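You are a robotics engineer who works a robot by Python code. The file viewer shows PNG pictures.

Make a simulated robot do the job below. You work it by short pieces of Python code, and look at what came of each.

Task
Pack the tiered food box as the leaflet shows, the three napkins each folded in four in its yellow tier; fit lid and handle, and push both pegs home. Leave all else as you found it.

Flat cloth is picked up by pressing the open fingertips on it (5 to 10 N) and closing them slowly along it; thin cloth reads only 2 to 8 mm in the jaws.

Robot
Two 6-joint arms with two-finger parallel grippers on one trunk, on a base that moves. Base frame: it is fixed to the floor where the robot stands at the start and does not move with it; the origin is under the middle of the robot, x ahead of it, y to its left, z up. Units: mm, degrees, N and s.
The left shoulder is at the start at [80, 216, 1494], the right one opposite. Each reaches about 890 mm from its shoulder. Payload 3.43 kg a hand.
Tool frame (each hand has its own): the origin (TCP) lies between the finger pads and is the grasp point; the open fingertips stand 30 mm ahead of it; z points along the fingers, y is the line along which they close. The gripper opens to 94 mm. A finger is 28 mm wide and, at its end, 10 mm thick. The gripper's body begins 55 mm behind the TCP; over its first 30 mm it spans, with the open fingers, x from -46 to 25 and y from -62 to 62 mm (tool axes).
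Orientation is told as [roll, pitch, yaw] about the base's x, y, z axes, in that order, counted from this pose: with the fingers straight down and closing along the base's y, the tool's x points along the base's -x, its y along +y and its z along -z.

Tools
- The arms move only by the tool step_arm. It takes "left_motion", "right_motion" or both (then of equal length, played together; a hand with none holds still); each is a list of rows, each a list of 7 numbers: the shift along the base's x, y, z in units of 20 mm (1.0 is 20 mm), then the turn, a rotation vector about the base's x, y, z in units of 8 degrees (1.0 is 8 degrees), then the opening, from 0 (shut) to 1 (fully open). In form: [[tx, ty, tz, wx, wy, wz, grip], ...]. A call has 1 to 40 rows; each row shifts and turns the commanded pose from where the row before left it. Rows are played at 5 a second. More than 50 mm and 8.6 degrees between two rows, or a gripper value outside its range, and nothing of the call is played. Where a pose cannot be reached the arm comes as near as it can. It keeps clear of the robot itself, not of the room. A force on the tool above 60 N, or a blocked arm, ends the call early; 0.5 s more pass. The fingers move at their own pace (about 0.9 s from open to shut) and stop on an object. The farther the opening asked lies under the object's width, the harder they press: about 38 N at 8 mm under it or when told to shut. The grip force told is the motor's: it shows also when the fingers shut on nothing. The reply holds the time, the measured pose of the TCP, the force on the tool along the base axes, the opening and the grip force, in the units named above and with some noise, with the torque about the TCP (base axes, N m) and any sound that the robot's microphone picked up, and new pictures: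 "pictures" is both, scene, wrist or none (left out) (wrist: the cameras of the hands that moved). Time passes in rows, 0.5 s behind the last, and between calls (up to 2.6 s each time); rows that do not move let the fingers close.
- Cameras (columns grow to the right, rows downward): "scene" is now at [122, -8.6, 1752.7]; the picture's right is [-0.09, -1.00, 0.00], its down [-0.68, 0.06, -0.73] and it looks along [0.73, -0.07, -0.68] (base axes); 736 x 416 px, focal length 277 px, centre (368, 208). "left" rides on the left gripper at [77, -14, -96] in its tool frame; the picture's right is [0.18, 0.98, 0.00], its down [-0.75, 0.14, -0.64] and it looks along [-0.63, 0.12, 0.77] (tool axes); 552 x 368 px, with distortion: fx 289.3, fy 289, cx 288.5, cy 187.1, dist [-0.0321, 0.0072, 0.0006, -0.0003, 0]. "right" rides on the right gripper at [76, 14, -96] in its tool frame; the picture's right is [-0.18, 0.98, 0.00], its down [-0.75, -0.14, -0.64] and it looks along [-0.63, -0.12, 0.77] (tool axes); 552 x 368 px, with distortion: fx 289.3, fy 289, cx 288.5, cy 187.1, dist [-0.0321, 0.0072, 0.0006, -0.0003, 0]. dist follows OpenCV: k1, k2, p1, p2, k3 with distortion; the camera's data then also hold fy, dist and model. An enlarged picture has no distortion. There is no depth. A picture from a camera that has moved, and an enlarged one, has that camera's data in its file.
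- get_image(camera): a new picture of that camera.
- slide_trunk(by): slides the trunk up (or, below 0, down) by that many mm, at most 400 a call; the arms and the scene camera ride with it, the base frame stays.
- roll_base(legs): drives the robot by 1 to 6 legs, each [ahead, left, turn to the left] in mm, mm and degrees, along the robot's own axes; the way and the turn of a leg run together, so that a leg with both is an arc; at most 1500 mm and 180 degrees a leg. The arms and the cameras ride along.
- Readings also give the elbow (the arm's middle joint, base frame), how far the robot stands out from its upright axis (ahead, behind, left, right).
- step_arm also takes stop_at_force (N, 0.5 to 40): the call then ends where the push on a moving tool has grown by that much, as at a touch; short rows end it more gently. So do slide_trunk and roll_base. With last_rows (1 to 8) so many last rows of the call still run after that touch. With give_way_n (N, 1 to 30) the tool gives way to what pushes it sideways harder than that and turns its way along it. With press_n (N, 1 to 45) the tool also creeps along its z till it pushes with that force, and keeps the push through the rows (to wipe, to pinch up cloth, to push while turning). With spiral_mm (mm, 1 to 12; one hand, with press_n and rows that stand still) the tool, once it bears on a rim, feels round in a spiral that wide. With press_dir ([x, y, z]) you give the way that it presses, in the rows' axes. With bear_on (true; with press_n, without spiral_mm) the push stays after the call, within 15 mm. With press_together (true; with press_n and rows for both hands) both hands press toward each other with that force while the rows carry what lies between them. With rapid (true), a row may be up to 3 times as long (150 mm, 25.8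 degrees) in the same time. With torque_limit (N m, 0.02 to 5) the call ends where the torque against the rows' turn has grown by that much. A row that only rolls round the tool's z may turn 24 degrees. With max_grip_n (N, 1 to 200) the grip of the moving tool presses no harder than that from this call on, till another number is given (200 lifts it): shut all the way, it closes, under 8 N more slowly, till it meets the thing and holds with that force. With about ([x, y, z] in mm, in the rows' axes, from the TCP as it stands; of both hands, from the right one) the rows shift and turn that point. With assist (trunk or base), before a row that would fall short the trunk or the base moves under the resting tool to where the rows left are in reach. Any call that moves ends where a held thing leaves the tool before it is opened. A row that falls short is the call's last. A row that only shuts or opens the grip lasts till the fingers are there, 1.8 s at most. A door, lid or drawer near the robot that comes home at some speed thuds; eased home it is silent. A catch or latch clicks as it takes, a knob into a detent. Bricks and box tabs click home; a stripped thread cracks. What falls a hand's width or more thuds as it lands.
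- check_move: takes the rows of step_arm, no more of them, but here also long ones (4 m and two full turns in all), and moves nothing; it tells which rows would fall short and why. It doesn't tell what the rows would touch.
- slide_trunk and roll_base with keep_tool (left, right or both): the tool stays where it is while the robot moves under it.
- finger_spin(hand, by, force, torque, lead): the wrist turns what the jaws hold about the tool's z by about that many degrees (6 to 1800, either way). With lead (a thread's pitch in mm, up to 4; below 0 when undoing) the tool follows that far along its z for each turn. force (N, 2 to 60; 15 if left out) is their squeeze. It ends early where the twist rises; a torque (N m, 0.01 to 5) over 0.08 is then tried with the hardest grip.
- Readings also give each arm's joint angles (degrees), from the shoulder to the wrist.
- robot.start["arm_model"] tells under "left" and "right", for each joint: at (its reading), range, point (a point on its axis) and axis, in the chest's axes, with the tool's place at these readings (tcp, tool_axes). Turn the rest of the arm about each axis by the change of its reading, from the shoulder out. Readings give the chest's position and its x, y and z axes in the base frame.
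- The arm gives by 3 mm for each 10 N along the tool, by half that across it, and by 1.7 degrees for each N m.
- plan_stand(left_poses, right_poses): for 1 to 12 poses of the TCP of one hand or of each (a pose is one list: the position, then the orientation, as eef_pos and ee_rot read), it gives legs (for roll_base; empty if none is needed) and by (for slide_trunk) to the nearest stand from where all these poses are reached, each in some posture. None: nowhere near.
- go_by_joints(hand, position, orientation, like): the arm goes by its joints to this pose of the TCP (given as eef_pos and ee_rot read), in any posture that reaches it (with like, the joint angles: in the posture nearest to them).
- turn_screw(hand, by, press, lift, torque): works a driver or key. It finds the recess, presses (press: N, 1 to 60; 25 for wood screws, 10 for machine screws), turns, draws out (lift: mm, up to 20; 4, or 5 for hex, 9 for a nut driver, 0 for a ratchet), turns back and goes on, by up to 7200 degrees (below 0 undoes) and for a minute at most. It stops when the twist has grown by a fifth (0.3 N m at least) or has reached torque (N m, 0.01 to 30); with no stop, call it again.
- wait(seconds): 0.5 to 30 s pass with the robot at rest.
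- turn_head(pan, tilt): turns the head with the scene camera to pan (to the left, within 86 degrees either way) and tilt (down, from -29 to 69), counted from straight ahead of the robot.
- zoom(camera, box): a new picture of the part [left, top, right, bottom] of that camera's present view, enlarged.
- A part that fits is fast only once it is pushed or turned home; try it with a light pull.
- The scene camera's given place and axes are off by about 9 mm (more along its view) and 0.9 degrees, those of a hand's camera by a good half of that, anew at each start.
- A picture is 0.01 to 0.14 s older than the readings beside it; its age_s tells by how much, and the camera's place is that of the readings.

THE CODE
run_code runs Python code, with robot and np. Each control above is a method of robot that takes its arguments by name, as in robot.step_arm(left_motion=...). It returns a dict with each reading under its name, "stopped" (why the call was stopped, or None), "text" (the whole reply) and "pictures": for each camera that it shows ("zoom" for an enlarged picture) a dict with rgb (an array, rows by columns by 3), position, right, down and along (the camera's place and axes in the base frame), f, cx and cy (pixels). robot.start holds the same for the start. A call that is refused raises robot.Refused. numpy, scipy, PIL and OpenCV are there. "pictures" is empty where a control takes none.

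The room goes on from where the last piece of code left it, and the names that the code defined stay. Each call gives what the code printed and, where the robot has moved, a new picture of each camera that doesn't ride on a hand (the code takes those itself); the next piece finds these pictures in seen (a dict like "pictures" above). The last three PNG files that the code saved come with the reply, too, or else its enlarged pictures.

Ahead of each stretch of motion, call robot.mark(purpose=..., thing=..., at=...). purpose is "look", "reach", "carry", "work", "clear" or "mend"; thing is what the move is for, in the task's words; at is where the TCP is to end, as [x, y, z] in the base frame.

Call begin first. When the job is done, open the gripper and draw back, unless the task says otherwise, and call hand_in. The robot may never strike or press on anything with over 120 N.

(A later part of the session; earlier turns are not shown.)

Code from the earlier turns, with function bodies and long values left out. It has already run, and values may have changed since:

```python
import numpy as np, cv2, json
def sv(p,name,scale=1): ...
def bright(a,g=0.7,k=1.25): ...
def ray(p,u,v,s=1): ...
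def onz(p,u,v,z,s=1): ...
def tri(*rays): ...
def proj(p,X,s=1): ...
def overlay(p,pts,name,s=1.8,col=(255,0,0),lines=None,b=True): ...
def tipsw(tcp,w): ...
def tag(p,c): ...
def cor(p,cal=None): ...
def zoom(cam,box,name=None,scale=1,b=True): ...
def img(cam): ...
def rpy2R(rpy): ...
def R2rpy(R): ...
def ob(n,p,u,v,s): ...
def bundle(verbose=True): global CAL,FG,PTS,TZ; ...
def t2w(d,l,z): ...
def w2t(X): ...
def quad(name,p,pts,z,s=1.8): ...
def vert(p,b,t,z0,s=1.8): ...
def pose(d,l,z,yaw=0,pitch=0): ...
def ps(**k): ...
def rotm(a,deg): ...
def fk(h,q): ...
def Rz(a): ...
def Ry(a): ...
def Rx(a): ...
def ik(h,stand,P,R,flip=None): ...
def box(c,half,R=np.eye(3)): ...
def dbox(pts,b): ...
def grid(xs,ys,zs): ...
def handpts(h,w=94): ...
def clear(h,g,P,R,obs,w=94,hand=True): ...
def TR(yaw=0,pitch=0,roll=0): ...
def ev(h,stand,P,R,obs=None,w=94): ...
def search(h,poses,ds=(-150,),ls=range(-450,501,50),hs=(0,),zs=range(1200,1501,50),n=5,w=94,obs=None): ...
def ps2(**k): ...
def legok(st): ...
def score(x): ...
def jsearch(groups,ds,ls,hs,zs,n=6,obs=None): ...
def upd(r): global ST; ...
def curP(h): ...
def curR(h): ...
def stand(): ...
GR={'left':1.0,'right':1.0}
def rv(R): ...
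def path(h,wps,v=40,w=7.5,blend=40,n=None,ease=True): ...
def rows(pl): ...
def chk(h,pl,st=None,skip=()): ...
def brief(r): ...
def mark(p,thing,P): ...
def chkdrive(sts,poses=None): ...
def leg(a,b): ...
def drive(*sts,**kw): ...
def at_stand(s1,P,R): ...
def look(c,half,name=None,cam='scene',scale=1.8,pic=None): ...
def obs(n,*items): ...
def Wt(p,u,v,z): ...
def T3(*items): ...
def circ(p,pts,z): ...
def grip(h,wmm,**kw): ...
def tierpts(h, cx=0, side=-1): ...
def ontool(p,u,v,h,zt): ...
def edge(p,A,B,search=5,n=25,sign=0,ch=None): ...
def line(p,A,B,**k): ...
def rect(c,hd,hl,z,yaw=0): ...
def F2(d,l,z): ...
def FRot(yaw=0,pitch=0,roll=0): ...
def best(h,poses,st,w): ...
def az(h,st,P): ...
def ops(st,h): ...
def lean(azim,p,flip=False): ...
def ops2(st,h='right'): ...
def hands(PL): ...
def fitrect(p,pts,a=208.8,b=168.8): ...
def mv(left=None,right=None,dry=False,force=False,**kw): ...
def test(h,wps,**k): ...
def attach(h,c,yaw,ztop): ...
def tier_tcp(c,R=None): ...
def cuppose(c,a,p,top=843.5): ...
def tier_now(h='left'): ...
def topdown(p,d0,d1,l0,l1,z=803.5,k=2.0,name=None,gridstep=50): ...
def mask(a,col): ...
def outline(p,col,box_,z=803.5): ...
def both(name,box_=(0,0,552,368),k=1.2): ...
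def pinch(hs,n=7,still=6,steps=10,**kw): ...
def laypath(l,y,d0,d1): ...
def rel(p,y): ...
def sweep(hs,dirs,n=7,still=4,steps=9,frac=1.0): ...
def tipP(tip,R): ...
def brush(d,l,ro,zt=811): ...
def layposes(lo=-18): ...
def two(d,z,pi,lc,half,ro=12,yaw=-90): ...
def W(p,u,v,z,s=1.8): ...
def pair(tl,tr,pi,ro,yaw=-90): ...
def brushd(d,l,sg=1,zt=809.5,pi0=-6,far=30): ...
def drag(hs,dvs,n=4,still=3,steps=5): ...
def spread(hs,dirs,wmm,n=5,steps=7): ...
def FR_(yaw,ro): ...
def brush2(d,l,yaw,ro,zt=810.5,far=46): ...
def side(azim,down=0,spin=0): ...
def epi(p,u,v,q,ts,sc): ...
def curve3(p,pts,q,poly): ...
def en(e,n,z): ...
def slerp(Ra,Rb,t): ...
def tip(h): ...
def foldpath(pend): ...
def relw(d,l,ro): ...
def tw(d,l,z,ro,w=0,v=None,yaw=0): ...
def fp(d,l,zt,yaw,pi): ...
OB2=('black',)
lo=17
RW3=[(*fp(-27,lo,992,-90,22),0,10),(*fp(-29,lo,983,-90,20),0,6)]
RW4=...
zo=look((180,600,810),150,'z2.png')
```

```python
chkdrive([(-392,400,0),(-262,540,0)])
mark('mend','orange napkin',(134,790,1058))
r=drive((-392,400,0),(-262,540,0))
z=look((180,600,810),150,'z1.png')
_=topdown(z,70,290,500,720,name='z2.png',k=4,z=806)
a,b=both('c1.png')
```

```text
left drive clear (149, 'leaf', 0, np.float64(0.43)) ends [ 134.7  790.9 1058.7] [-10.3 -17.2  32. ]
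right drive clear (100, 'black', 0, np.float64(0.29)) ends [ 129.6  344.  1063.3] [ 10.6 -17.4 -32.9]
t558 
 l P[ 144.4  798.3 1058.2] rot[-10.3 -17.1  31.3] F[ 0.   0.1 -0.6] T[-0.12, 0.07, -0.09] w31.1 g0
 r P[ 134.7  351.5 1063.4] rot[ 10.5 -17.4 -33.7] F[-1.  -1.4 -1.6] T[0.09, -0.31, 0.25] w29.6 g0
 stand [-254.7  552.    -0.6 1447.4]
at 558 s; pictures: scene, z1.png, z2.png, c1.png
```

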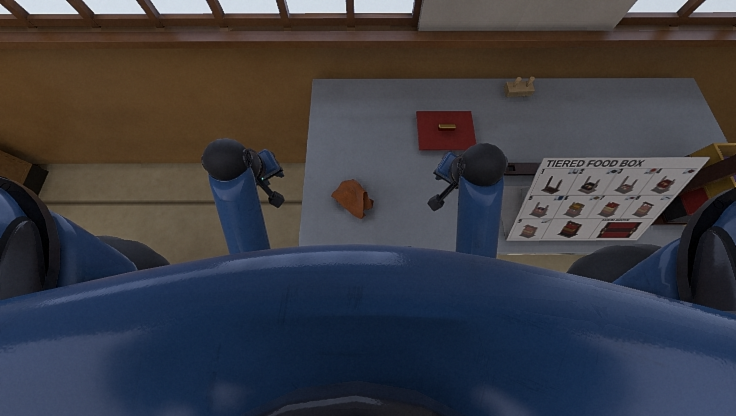

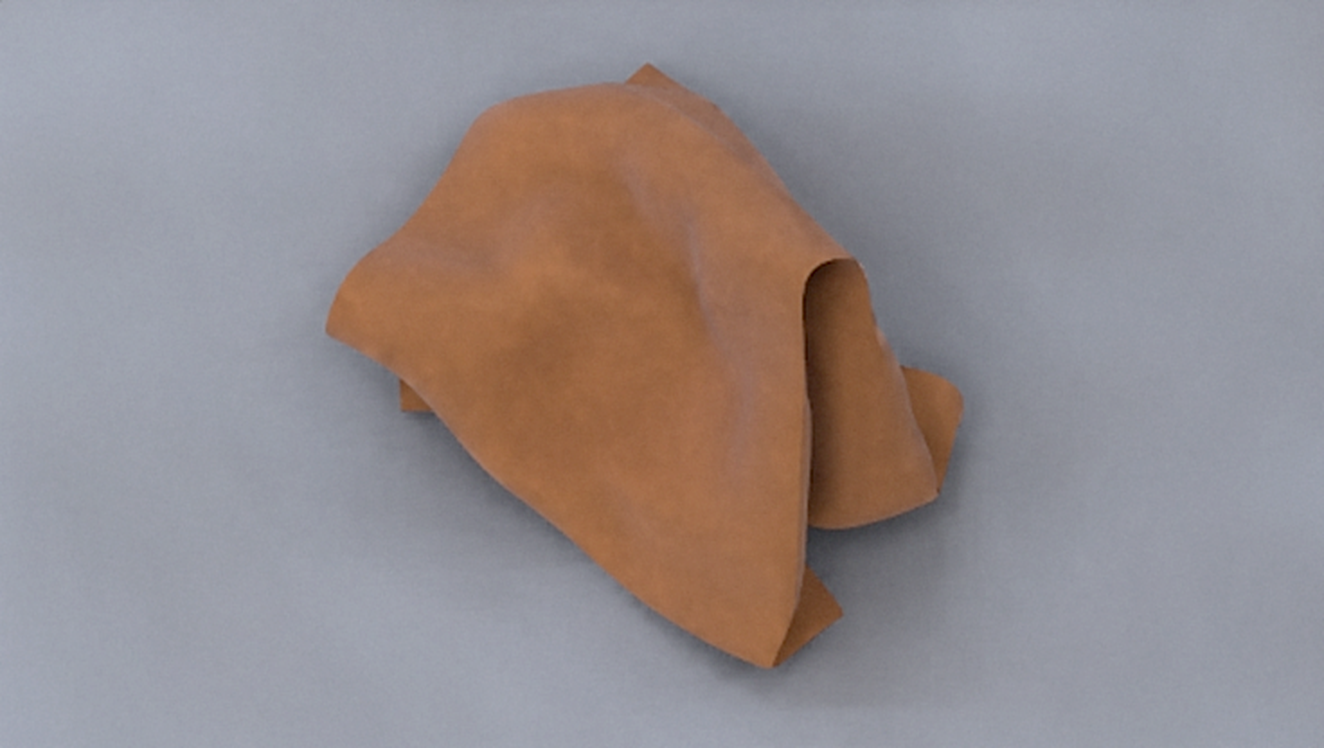

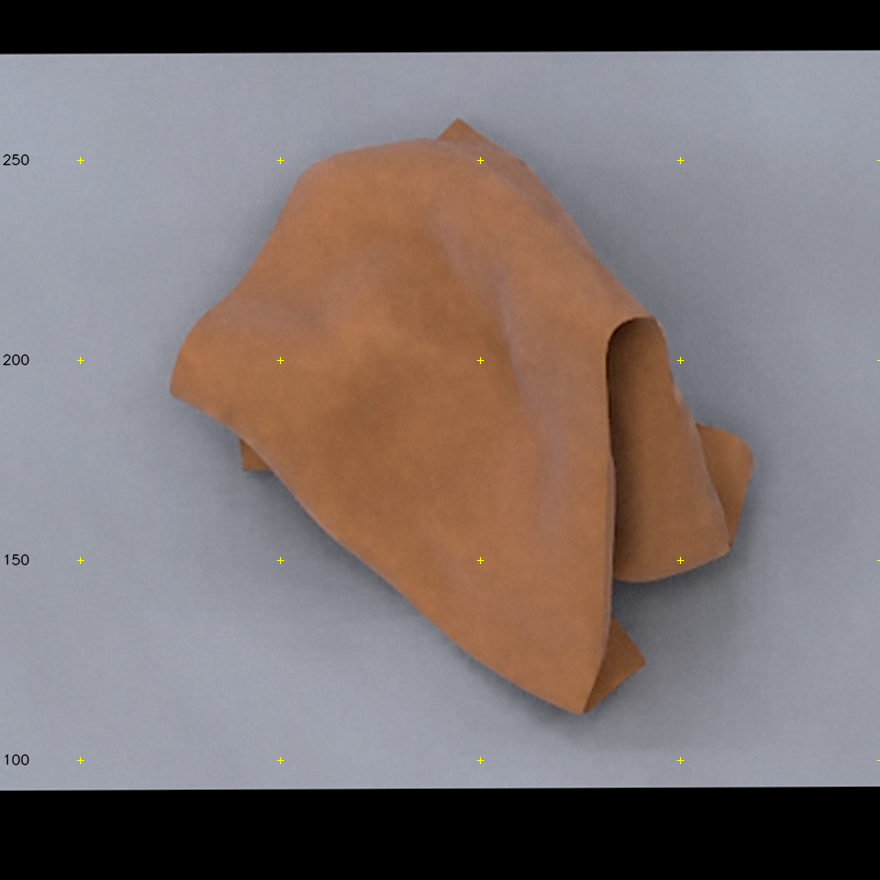

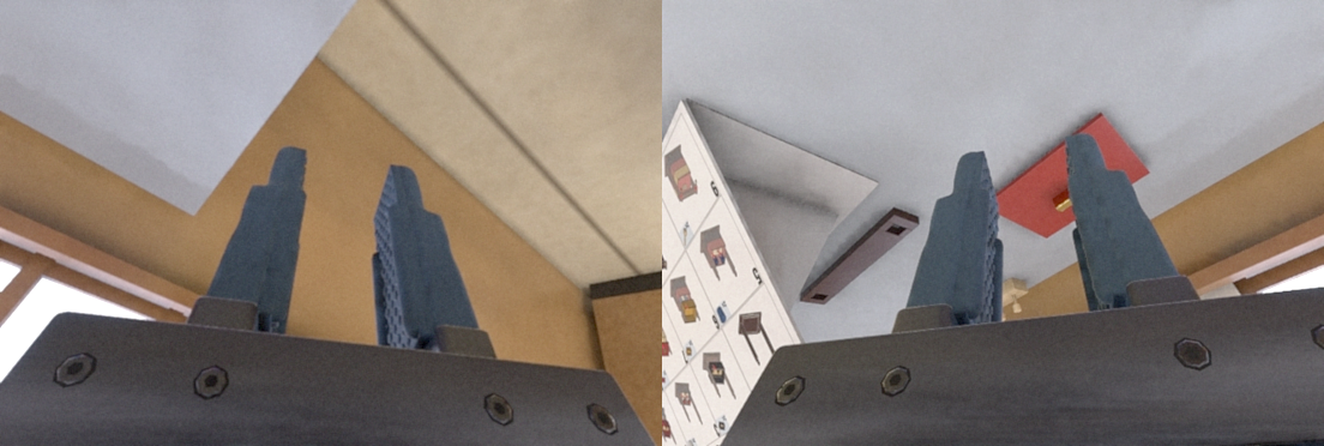

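```python
for n,p,q in [('archtop',(835,260),(470,205)),('nearfold',(775,667),(655,651)),('corner1',(842,613),(790,611)),('farleg',(937,497),(888,492)),('curl',(962,400),(972,420)),('farvertex',(648,64),(836,91)),('leftloop',(327,330),(220,268)),('legbottom',(830,528),(750,520))]:
    print(n,T3((z,*p),(zo,*q)))
z2=look((150,555,815),70,'z1.png')
```

```text
archtop (array([175.5, 560.2, 885.7]), [0.0, 0.0])
nearfold (array([111.2, 573.7, 808.7]), [0.1, 0.1])
corner1 (array([126.9, 559.1, 799.7]), [0.0, 0.0])
farleg (array([152. , 537.8, 809. ]), [0.7, 0.7])
curl (array([175.4, 532.3, 804.5]), [1.0, 1.0])
farvertex (array([263.8, 605.9, 799.1]), [0.1, 0.1])
leftloop (array([182.9, 672.3, 837.9]), [3.6, 3.6])
legbottom (array([142.6, 561.8, 812.4]), [0.1, 0.1])
at 558 s; pictures: z1.png
```

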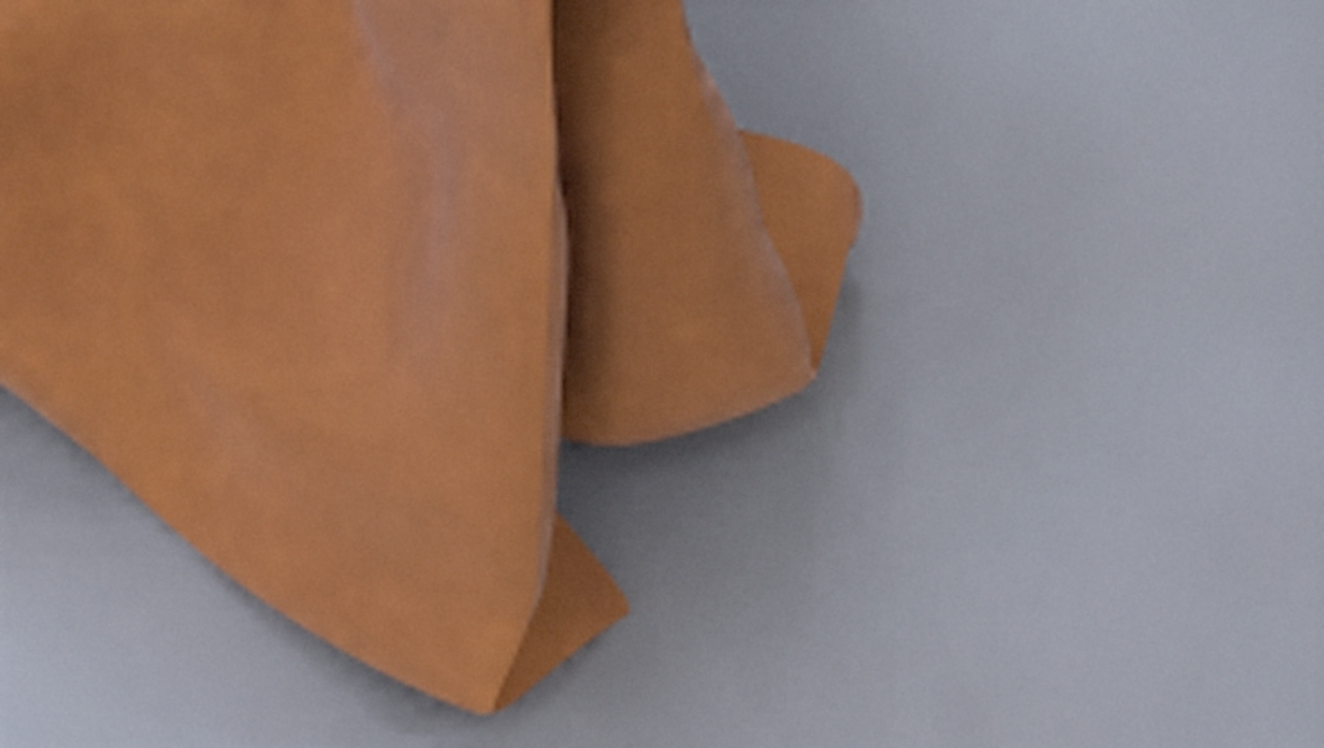

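```python
def fing(d,l,yaw,zt,w=26,ro=-3):
    "pose with the +y finger's tip centre at (d,l,zt)"
    R=FR_(yaw,ro); return tipP(np.array([d,l,zt])-R[:,1]*(w/2+5),R),R,w
RW=[(*fing(160,470,-10,930),),(*fing(172,530,0,850),14),(*fing(173,539,0,815),8)]
mark('mend','orange napkin',fing(173,539,0,804)[0])
r=mv(right=RW,v=25)
b=zoom('right',[0,0,552,368],'z1.png',2.4)
z=look((170,560,815),110,'z2.png')
```

```text
right rows 19 clear (42, 'table', 19) margin 3 D 565 qend [-30.0, 8.0, 0.0, 81.0, -3.0, -90.0, 29.0]
t562 
 l P[ 143.5  797.2 1058.7] rot[-10.3 -17.2  31.3] F[ 0.5 -0.4 -0.3] T[-0.03, 0.13, -0.08] w31.1 g0
 r P[171.8 521.9 845.7] rot[-3.   0.1  0. ] F[-0.1 -2.2  0.6] T[0.29, -0.05, 0.19] w26.6 g0
 stand [-255.8  550.6   -0.6 1447.4] ["right joints allow a turn about the tool's z of: [140.0, -200.0]"]
at 562 s; pictures: scene, z1.png, z2.png
```

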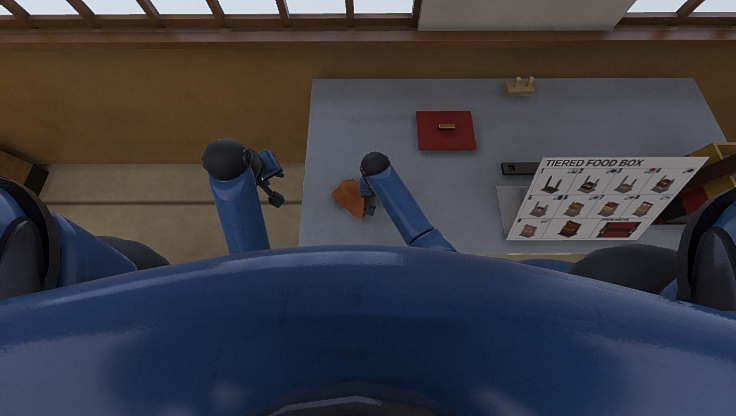

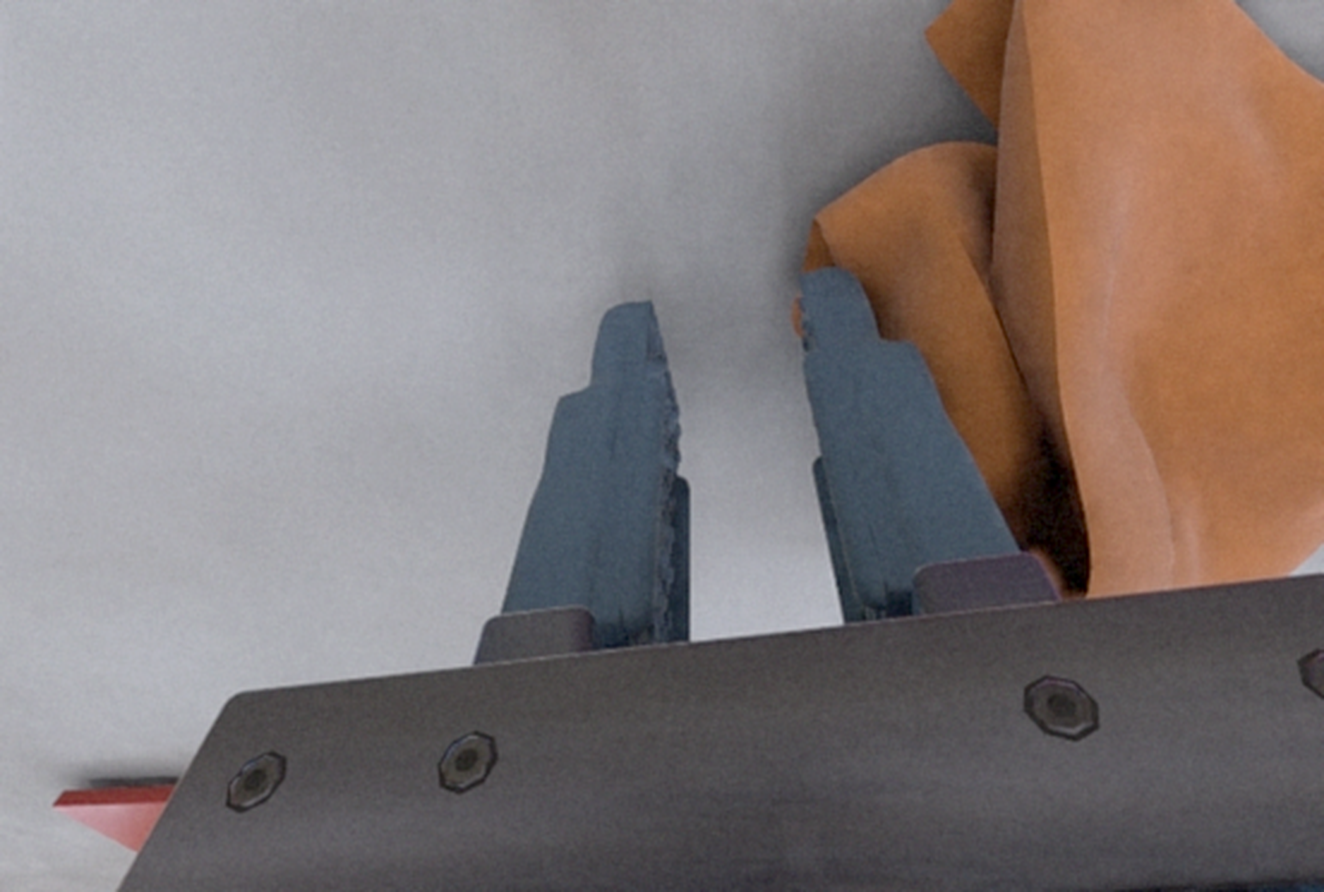

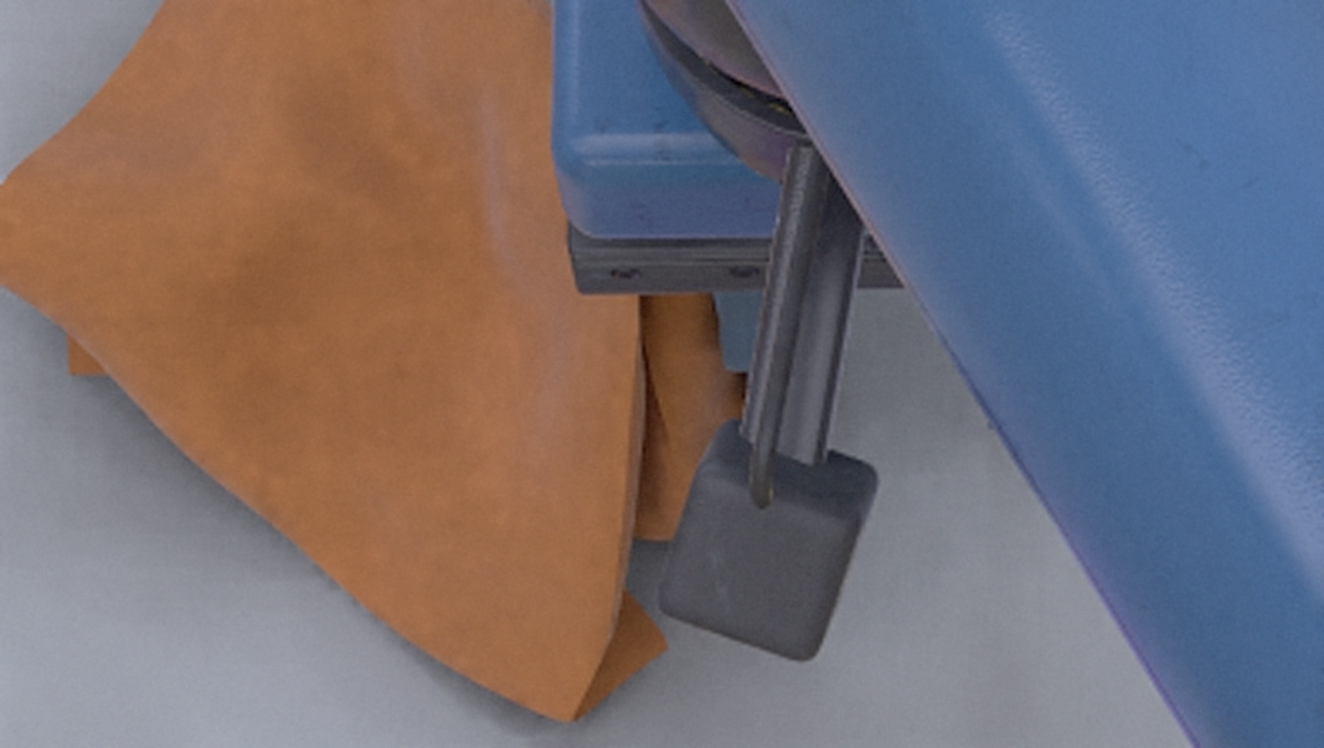

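```python
r=mv(right=[(*fing(172,540,0,804.5),5)],quiet=True)
def dragf(h,wps,n=5,still=3,v=12,w=5):
    pl=path(h,wps,v=v,w=w,blend=30); rw=rows(pl); g=GR[h]
    r=upd(robot.step_arm(**{h+'_motion':[[0,0,0,0,0,0,g]]*still+rw},press_n=n)); brief(r); return r
zt=tip('right')[2]-1
r=dragf('right',[fing(186,500,-15,zt),fing(200,450,-38,zt)])
b=zoom('right',[0,0,552,368],'z1.png',2.4)
z=look((180,540,815),170,'z2.png')
```

```text
t563 
 l P[ 143.5  797.3 1058.7] rot[-10.3 -17.2  31.3] F[ 0.6 -0.4 -0.2] T[-0.02, 0.15, -0.08] w31.1 g0
 r P[171.7 523.6 835.7] rot[-3.   0.1  0. ] F[ 0.5 -1.1  0.4] T[-0.05, 0.13, 0.14] w26.6 g0
 stand [-255.9  550.6   -0.6 1447.4] ["right joints allow a turn about the tool's z of: [140.0, -200.0]"]
t566 
 l P[ 143.   797.5 1058.7] rot[-10.3 -17.2  31.3] F[ 1.  -1.4 -0.6] T[0.12, 0.16, -0.03] w31.1 g0
 r P[190.3 437.6 833.1] rot[ -2.6  -0.1 -38.1] F[-0.1  1.7  5.4] T[-0.1, 0.02, 0.12] w26.6 g0
 stand [-256.4  550.9   -0.6 1447.4] ["right joints allow a turn about the tool's z of: [110.0, -220.0]"]
at 566 s; pictures: scene, z1.png, z2.png
```

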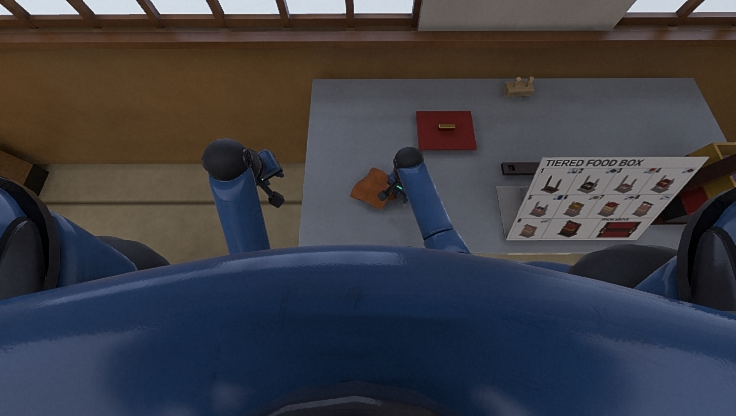

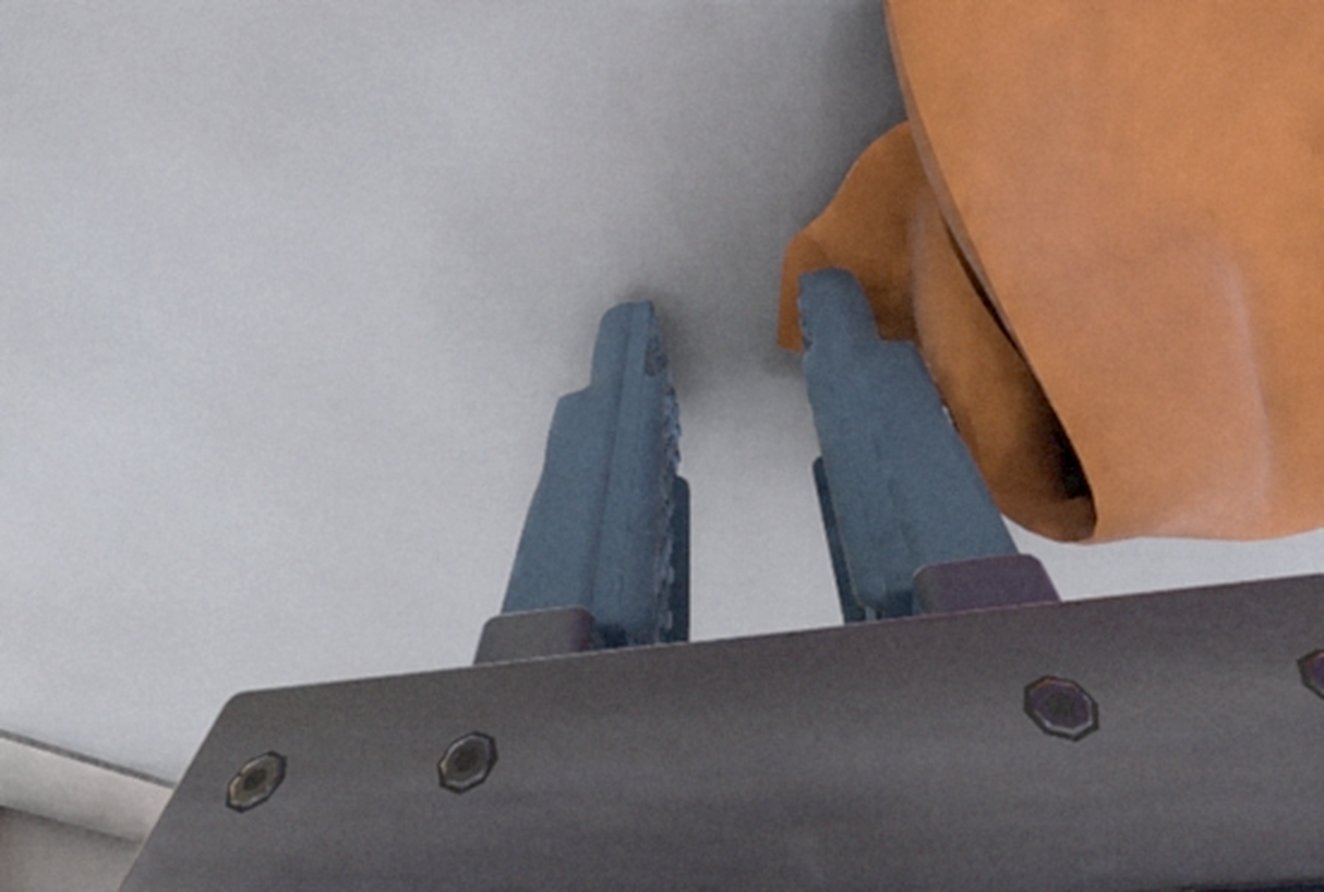

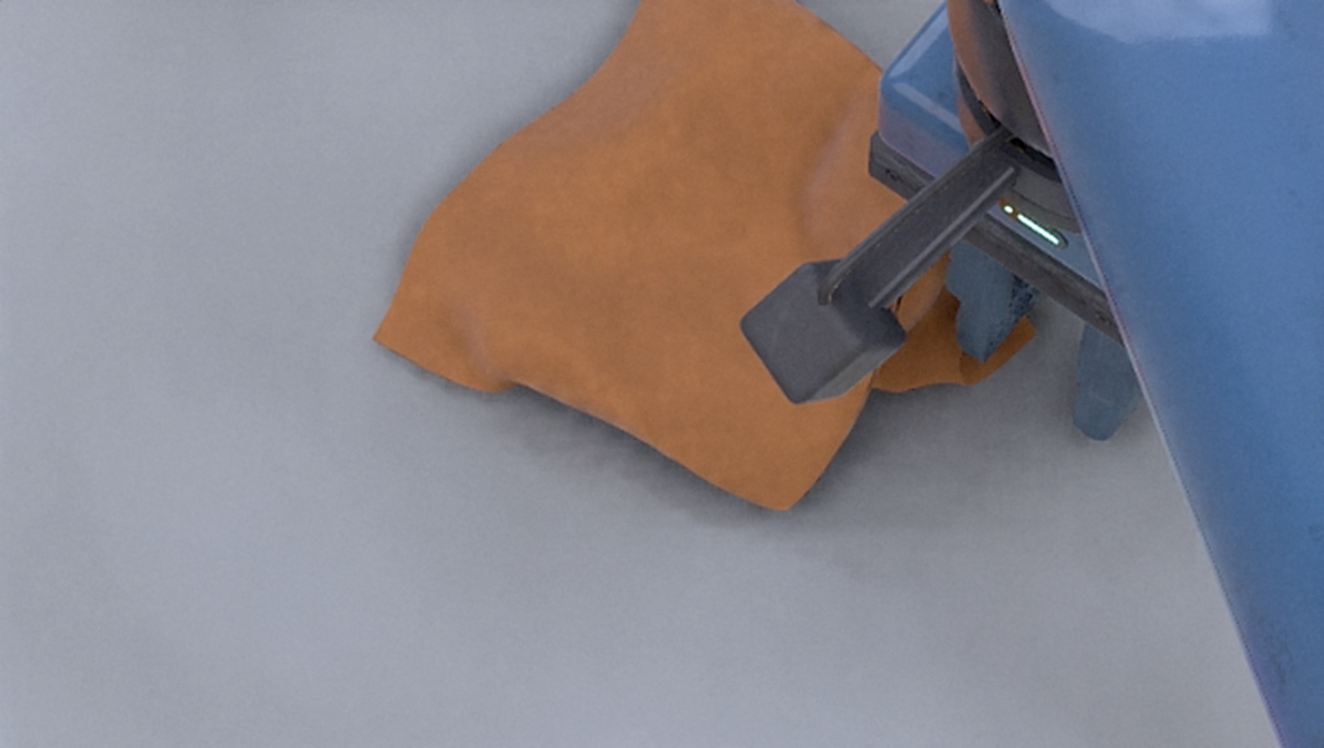

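```python
z=look((210,530,815),190)
_=topdown(z,110,330,400,680,name='z2.png',k=4,z=808)
```

```text
at 566 s; pictures: z2.png
```

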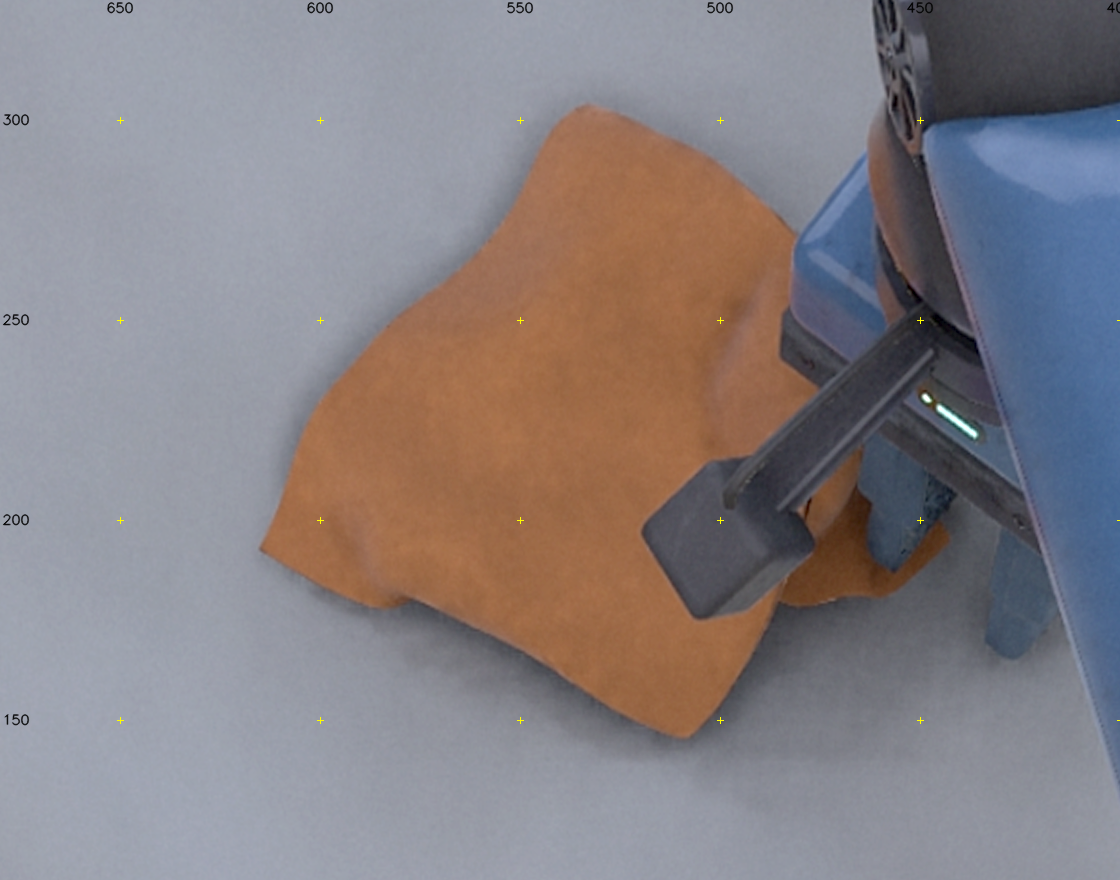

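```python
for (d,l) in [(190,570),(180,555),(175,545)]:
  for yaw in (-38,-60,-90):
    for ro in (-10,-20):
        R=TR(yaw,0,ro); P=tipP((d,l,808),R)
        print(d,l,yaw,ro,hands({'left':[(P,R,0)],'right':[(curP('right'),curR('right'),GR['right'])]}),ev('left',stand(),P,R,w=0) and ev('left',stand(),P,R,w=0)['m'])
```

```text
190 570 -38 -10 (27, 0) 32
190 570 -38 -20 (41, 0) 35
190 570 -60 -10 (16, 0) 32
190 570 -60 -20 (30, 0) 35
190 570 -90 -10 (19, 0) 32
190 570 -90 -20 (38, 0) 35
180 555 -38 -10 (10, 0) 32
180 555 -38 -20 (29, 0) 36
180 555 -60 -10 (-1, 0) 32
180 555 -60 -20 (14, 0) 36
180 555 -90 -10 (6, 0) 32
180 555 -90 -20 (26, 0) 36
175 545 -38 -10 (-1, 0) 32
175 545 -38 -20 (18, 0) 36
175 545 -60 -10 (-8, 0) 32
175 545 -60 -20 (3, 0) 36
175 545 -90 -10 (-2, 0) 32
175 545 -90 -20 (17, 0) 36
at 566 s; pictures: none, as the robot has not moved
```

```python
R=TR(-38,0,-18)
LW=[(tipP((185,650,930),TR(-25,5,-12)),TR(-25,5,-12),10),(tipP((187,572,860),R),R,0),(tipP((186,563,812),R),R,0,10)]
PL=mv(left=LW,dry=True,v=28); PL['right']=[(curP('right'),curR('right'),GR['right'])]*len(PL['left']); print(hands(PL))
mark('mend','orange napkin',LW[-1][0])
r=mv(left=LW,v=28,quiet=True)
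r=upd(robot.step_arm(left_motion=[[0,0,0,0,0,0,0]]*5,press_n=5,press_dir=[0,0,-1],bear_on=True)); brief(r); print(tip('left'))
zt=tip('right')[2]
r=dragf('right',[fing(207,415,-48,zt),fing(212,378,-58,zt)],n=6,still=1)
b=zoom('right',[0,0,552,368],'z1.png',2.4)
z=look((200,500,815),190,'z2.png')
```

```text
left rows 17 clear (31, 'table', 17) margin 7 D 562 qend [-19.0, 5.0, 0.0, 82.0, 17.0, -81.0, -20.0]
every row is in reach
(31, 14)
t570 
 l P[185.7 571.6 840.1] rot[-14.2 -10.8 -36.5] F[-0.2  0.6 -1.3] T[-0.23, 0.19, -0.03] w0.0 g30
 r P[190.3 437.5 833.1] rot[ -2.6   0.  -38.1] F[-0.1  1.9  5.4] T[-0.11, 0.01, 0.12] w26.6 g0
 stand [-256.4  550.7   -0.6 1447.4] ["left joints allow a turn about the tool's z of: [150.0, -190.0]"]
t572 
 l P[186.6 571.8 834.9] rot[-14.1 -10.9 -36.5] F[0.5 1.6 5.7] T[-0.35, 0.27, -0.03] w0.0 g30
 r P[190.  437.4 833.1] rot[ -2.6  -0.1 -38.1] F[0.2 1.6 4.9] T[-0.12, 0.04, 0.11] w26.6 g0
 stand [-257.1  550.8   -0.6 1447.5] ["left joints allow a turn about the tool's z of: [150.0, -190.0]"]
[186.7 562.7 806.3]
t574 
 l P[186.6 571.7 834.9] rot[-14.1 -11.  -36.5] F[0.4 1.4 5.6] T[-0.33, 0.26, -0.02] w0.0 g29
 r P[198.1 369.5 833.3] rot[ -3.   -0.1 -57.5] F[0.8 2.5 6. ] T[-0.19, 0.14, 0.11] w26.6 g0
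 stand [-257.2  550.8   -0.6 1447.4] ["right joints allow a turn about the tool's z of: [100.0, -230.0]"]
at 574 s; pictures: scene, z1.png, z2.png
```

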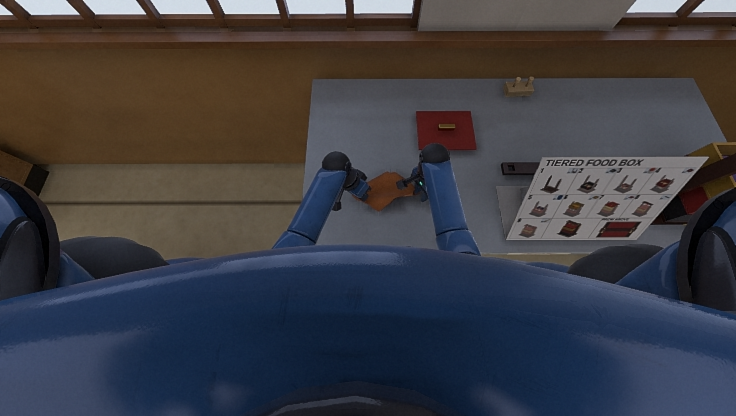

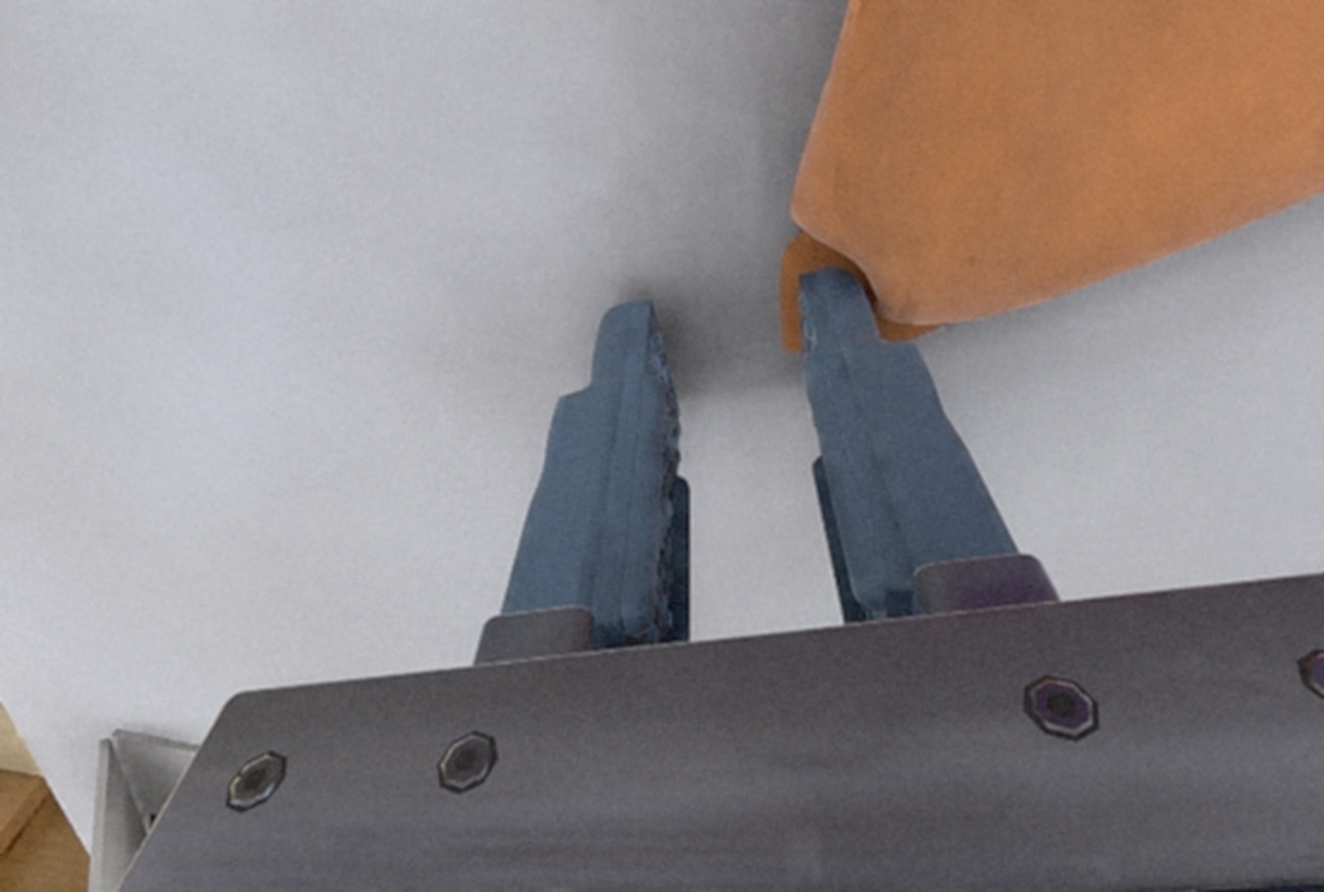

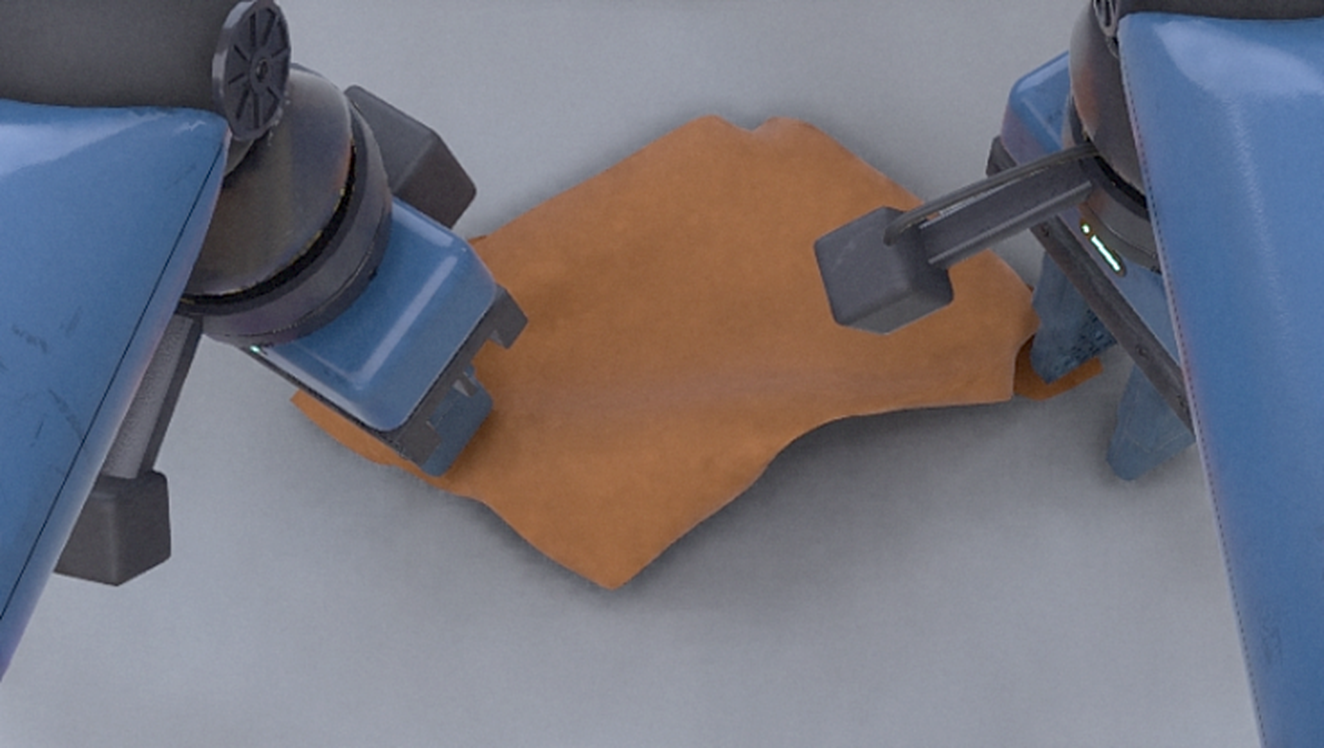

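```python
zt=tip('right')[2]
r=dragf('right',[fing(215,343,-62,zt)],n=6,still=0,v=8)
b=zoom('right',[0,0,552,368],'z1.png',2.4)
z=look((200,480,815),200,'z2.png')
a=zoom('left',[0,0,552,368],'z3.png',2.4)
```

```text
t576 
 l P[186.6 571.1 835. ] rot[-14.2 -11.1 -36.5] F[ 0.7 -0.7  5.2] T[-0.39, 0.27, -0.02] w0.0 g30
 r P[200.3 335.3 833.2] rot[ -2.9   0.2 -62.4] F[-0.8  3.3  5.1] T[0.02, -0.0, 0.02] w26.6 g0
 stand [-257.1  550.9   -0.6 1447.5] ["right joints allow a turn about the tool's z of: [100.0, -230.0]"]
at 576 s; pictures: scene, z1.png, z2.png, z3.png
```

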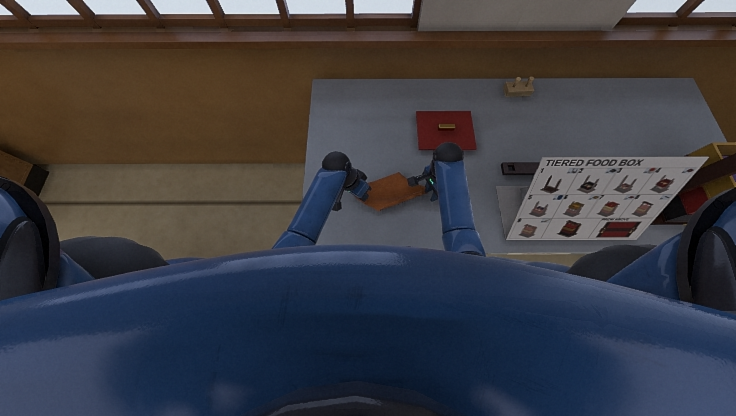

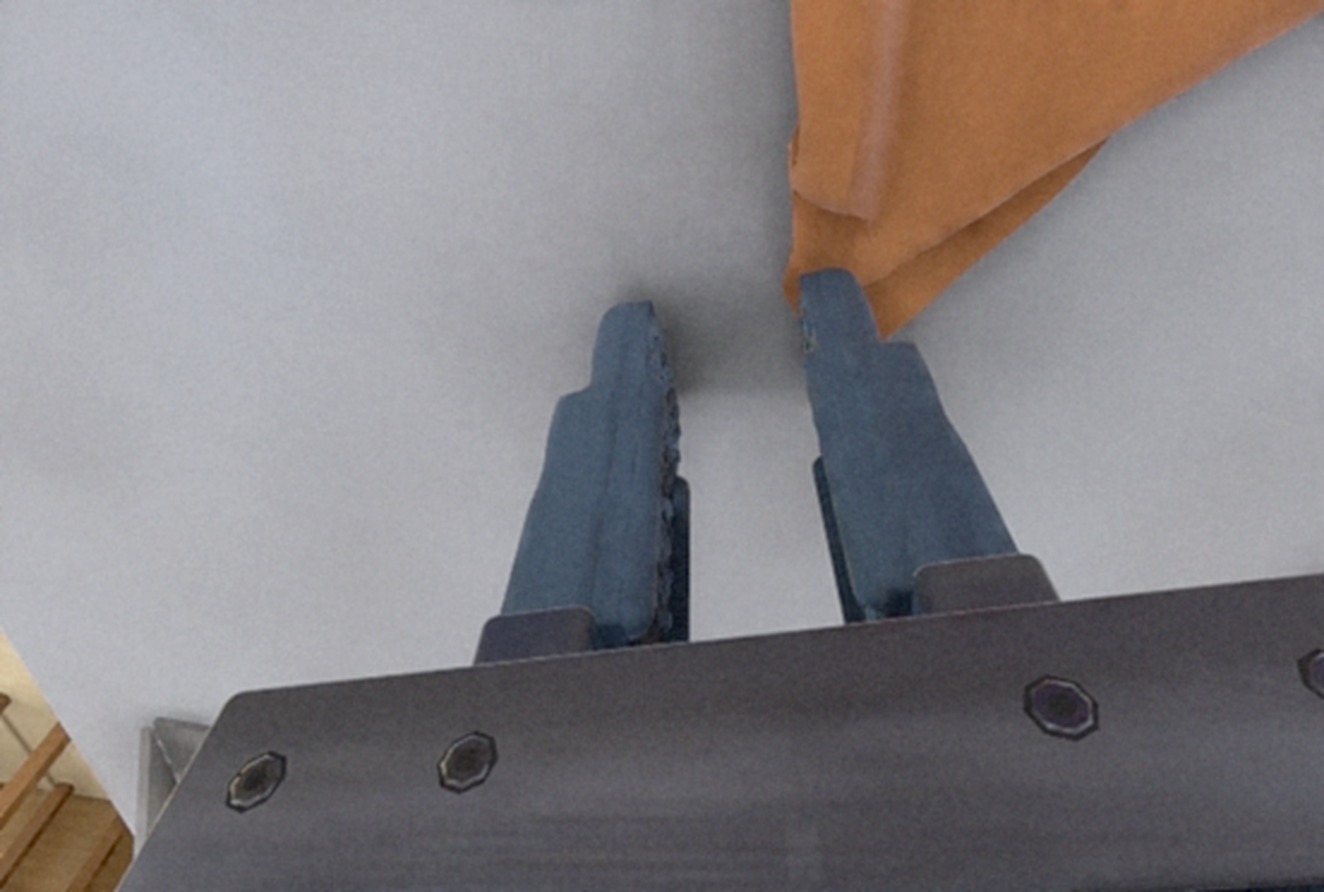

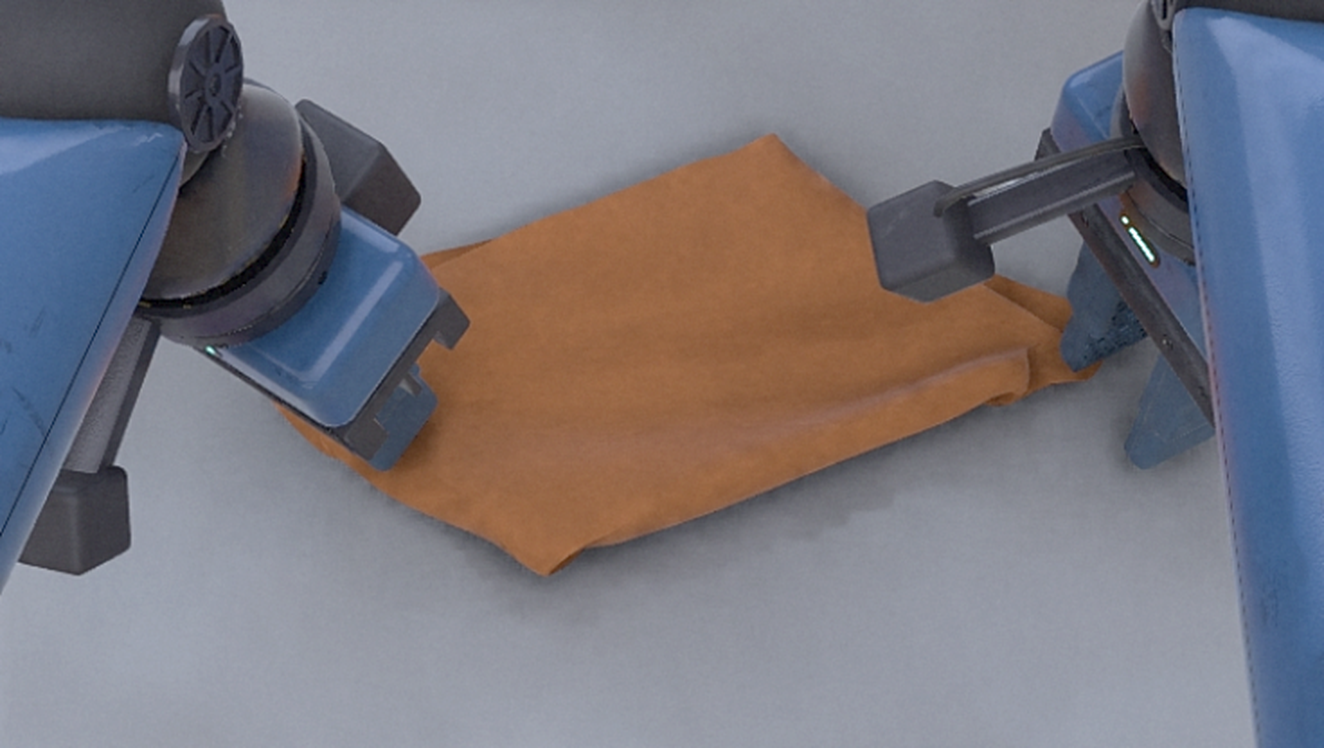

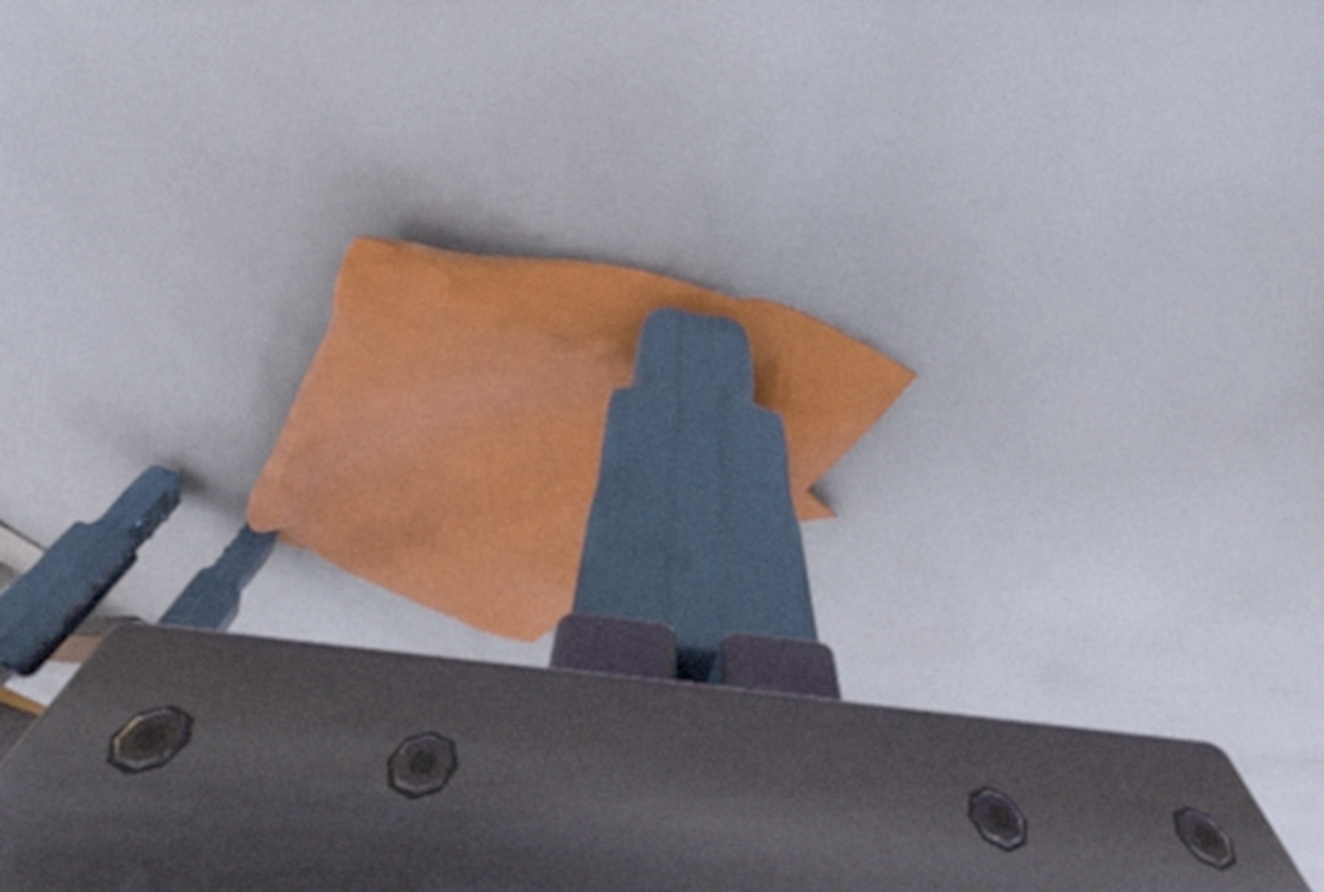

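```python
RW=[(curP('right')+[0,3,12],None,None,6),((205,335,915),TR(-65,0,0),50)]
LW=[(curP('left')+[0,0,12],None,None,6),((165,600,925),TR(-60,0,-8),50)]
r=mv(left=LW,right=RW,v=20,quiet=True)
z=look((200,480,815),190)
_=topdown(z,110,330,320,640,name='z2.png',k=4,z=808)
b=zoom('right',[100,0,460,240],'z1.png',2.4)
a=zoom('left',[0,0,552,368],'z3.png',2.4)
```

```text
t578 
 l P[164.4 601.1 922.5] rot[ -4.1  -6.7 -60.1] F[ 1.3  1.1 -0.1] T[-0.39, 0.2, -0.12] w49.6 g0
 r P[205.4 334.5 912.9] rot[ -0.6  -0.2 -65.3] F[ 0.7 -1.6 -1.3] T[0.14, 0.07, -0.19] w50.3 g0
 stand [-255.8  550.4   -0.6 1447.4] ["left joints allow a turn about the tool's z of: [130.0, -200.0]", "right joints allow a turn about the tool's z of: [100.0, -230.0]"]
at 578 s; pictures: scene, z2.png, z1.png, z3.png
```

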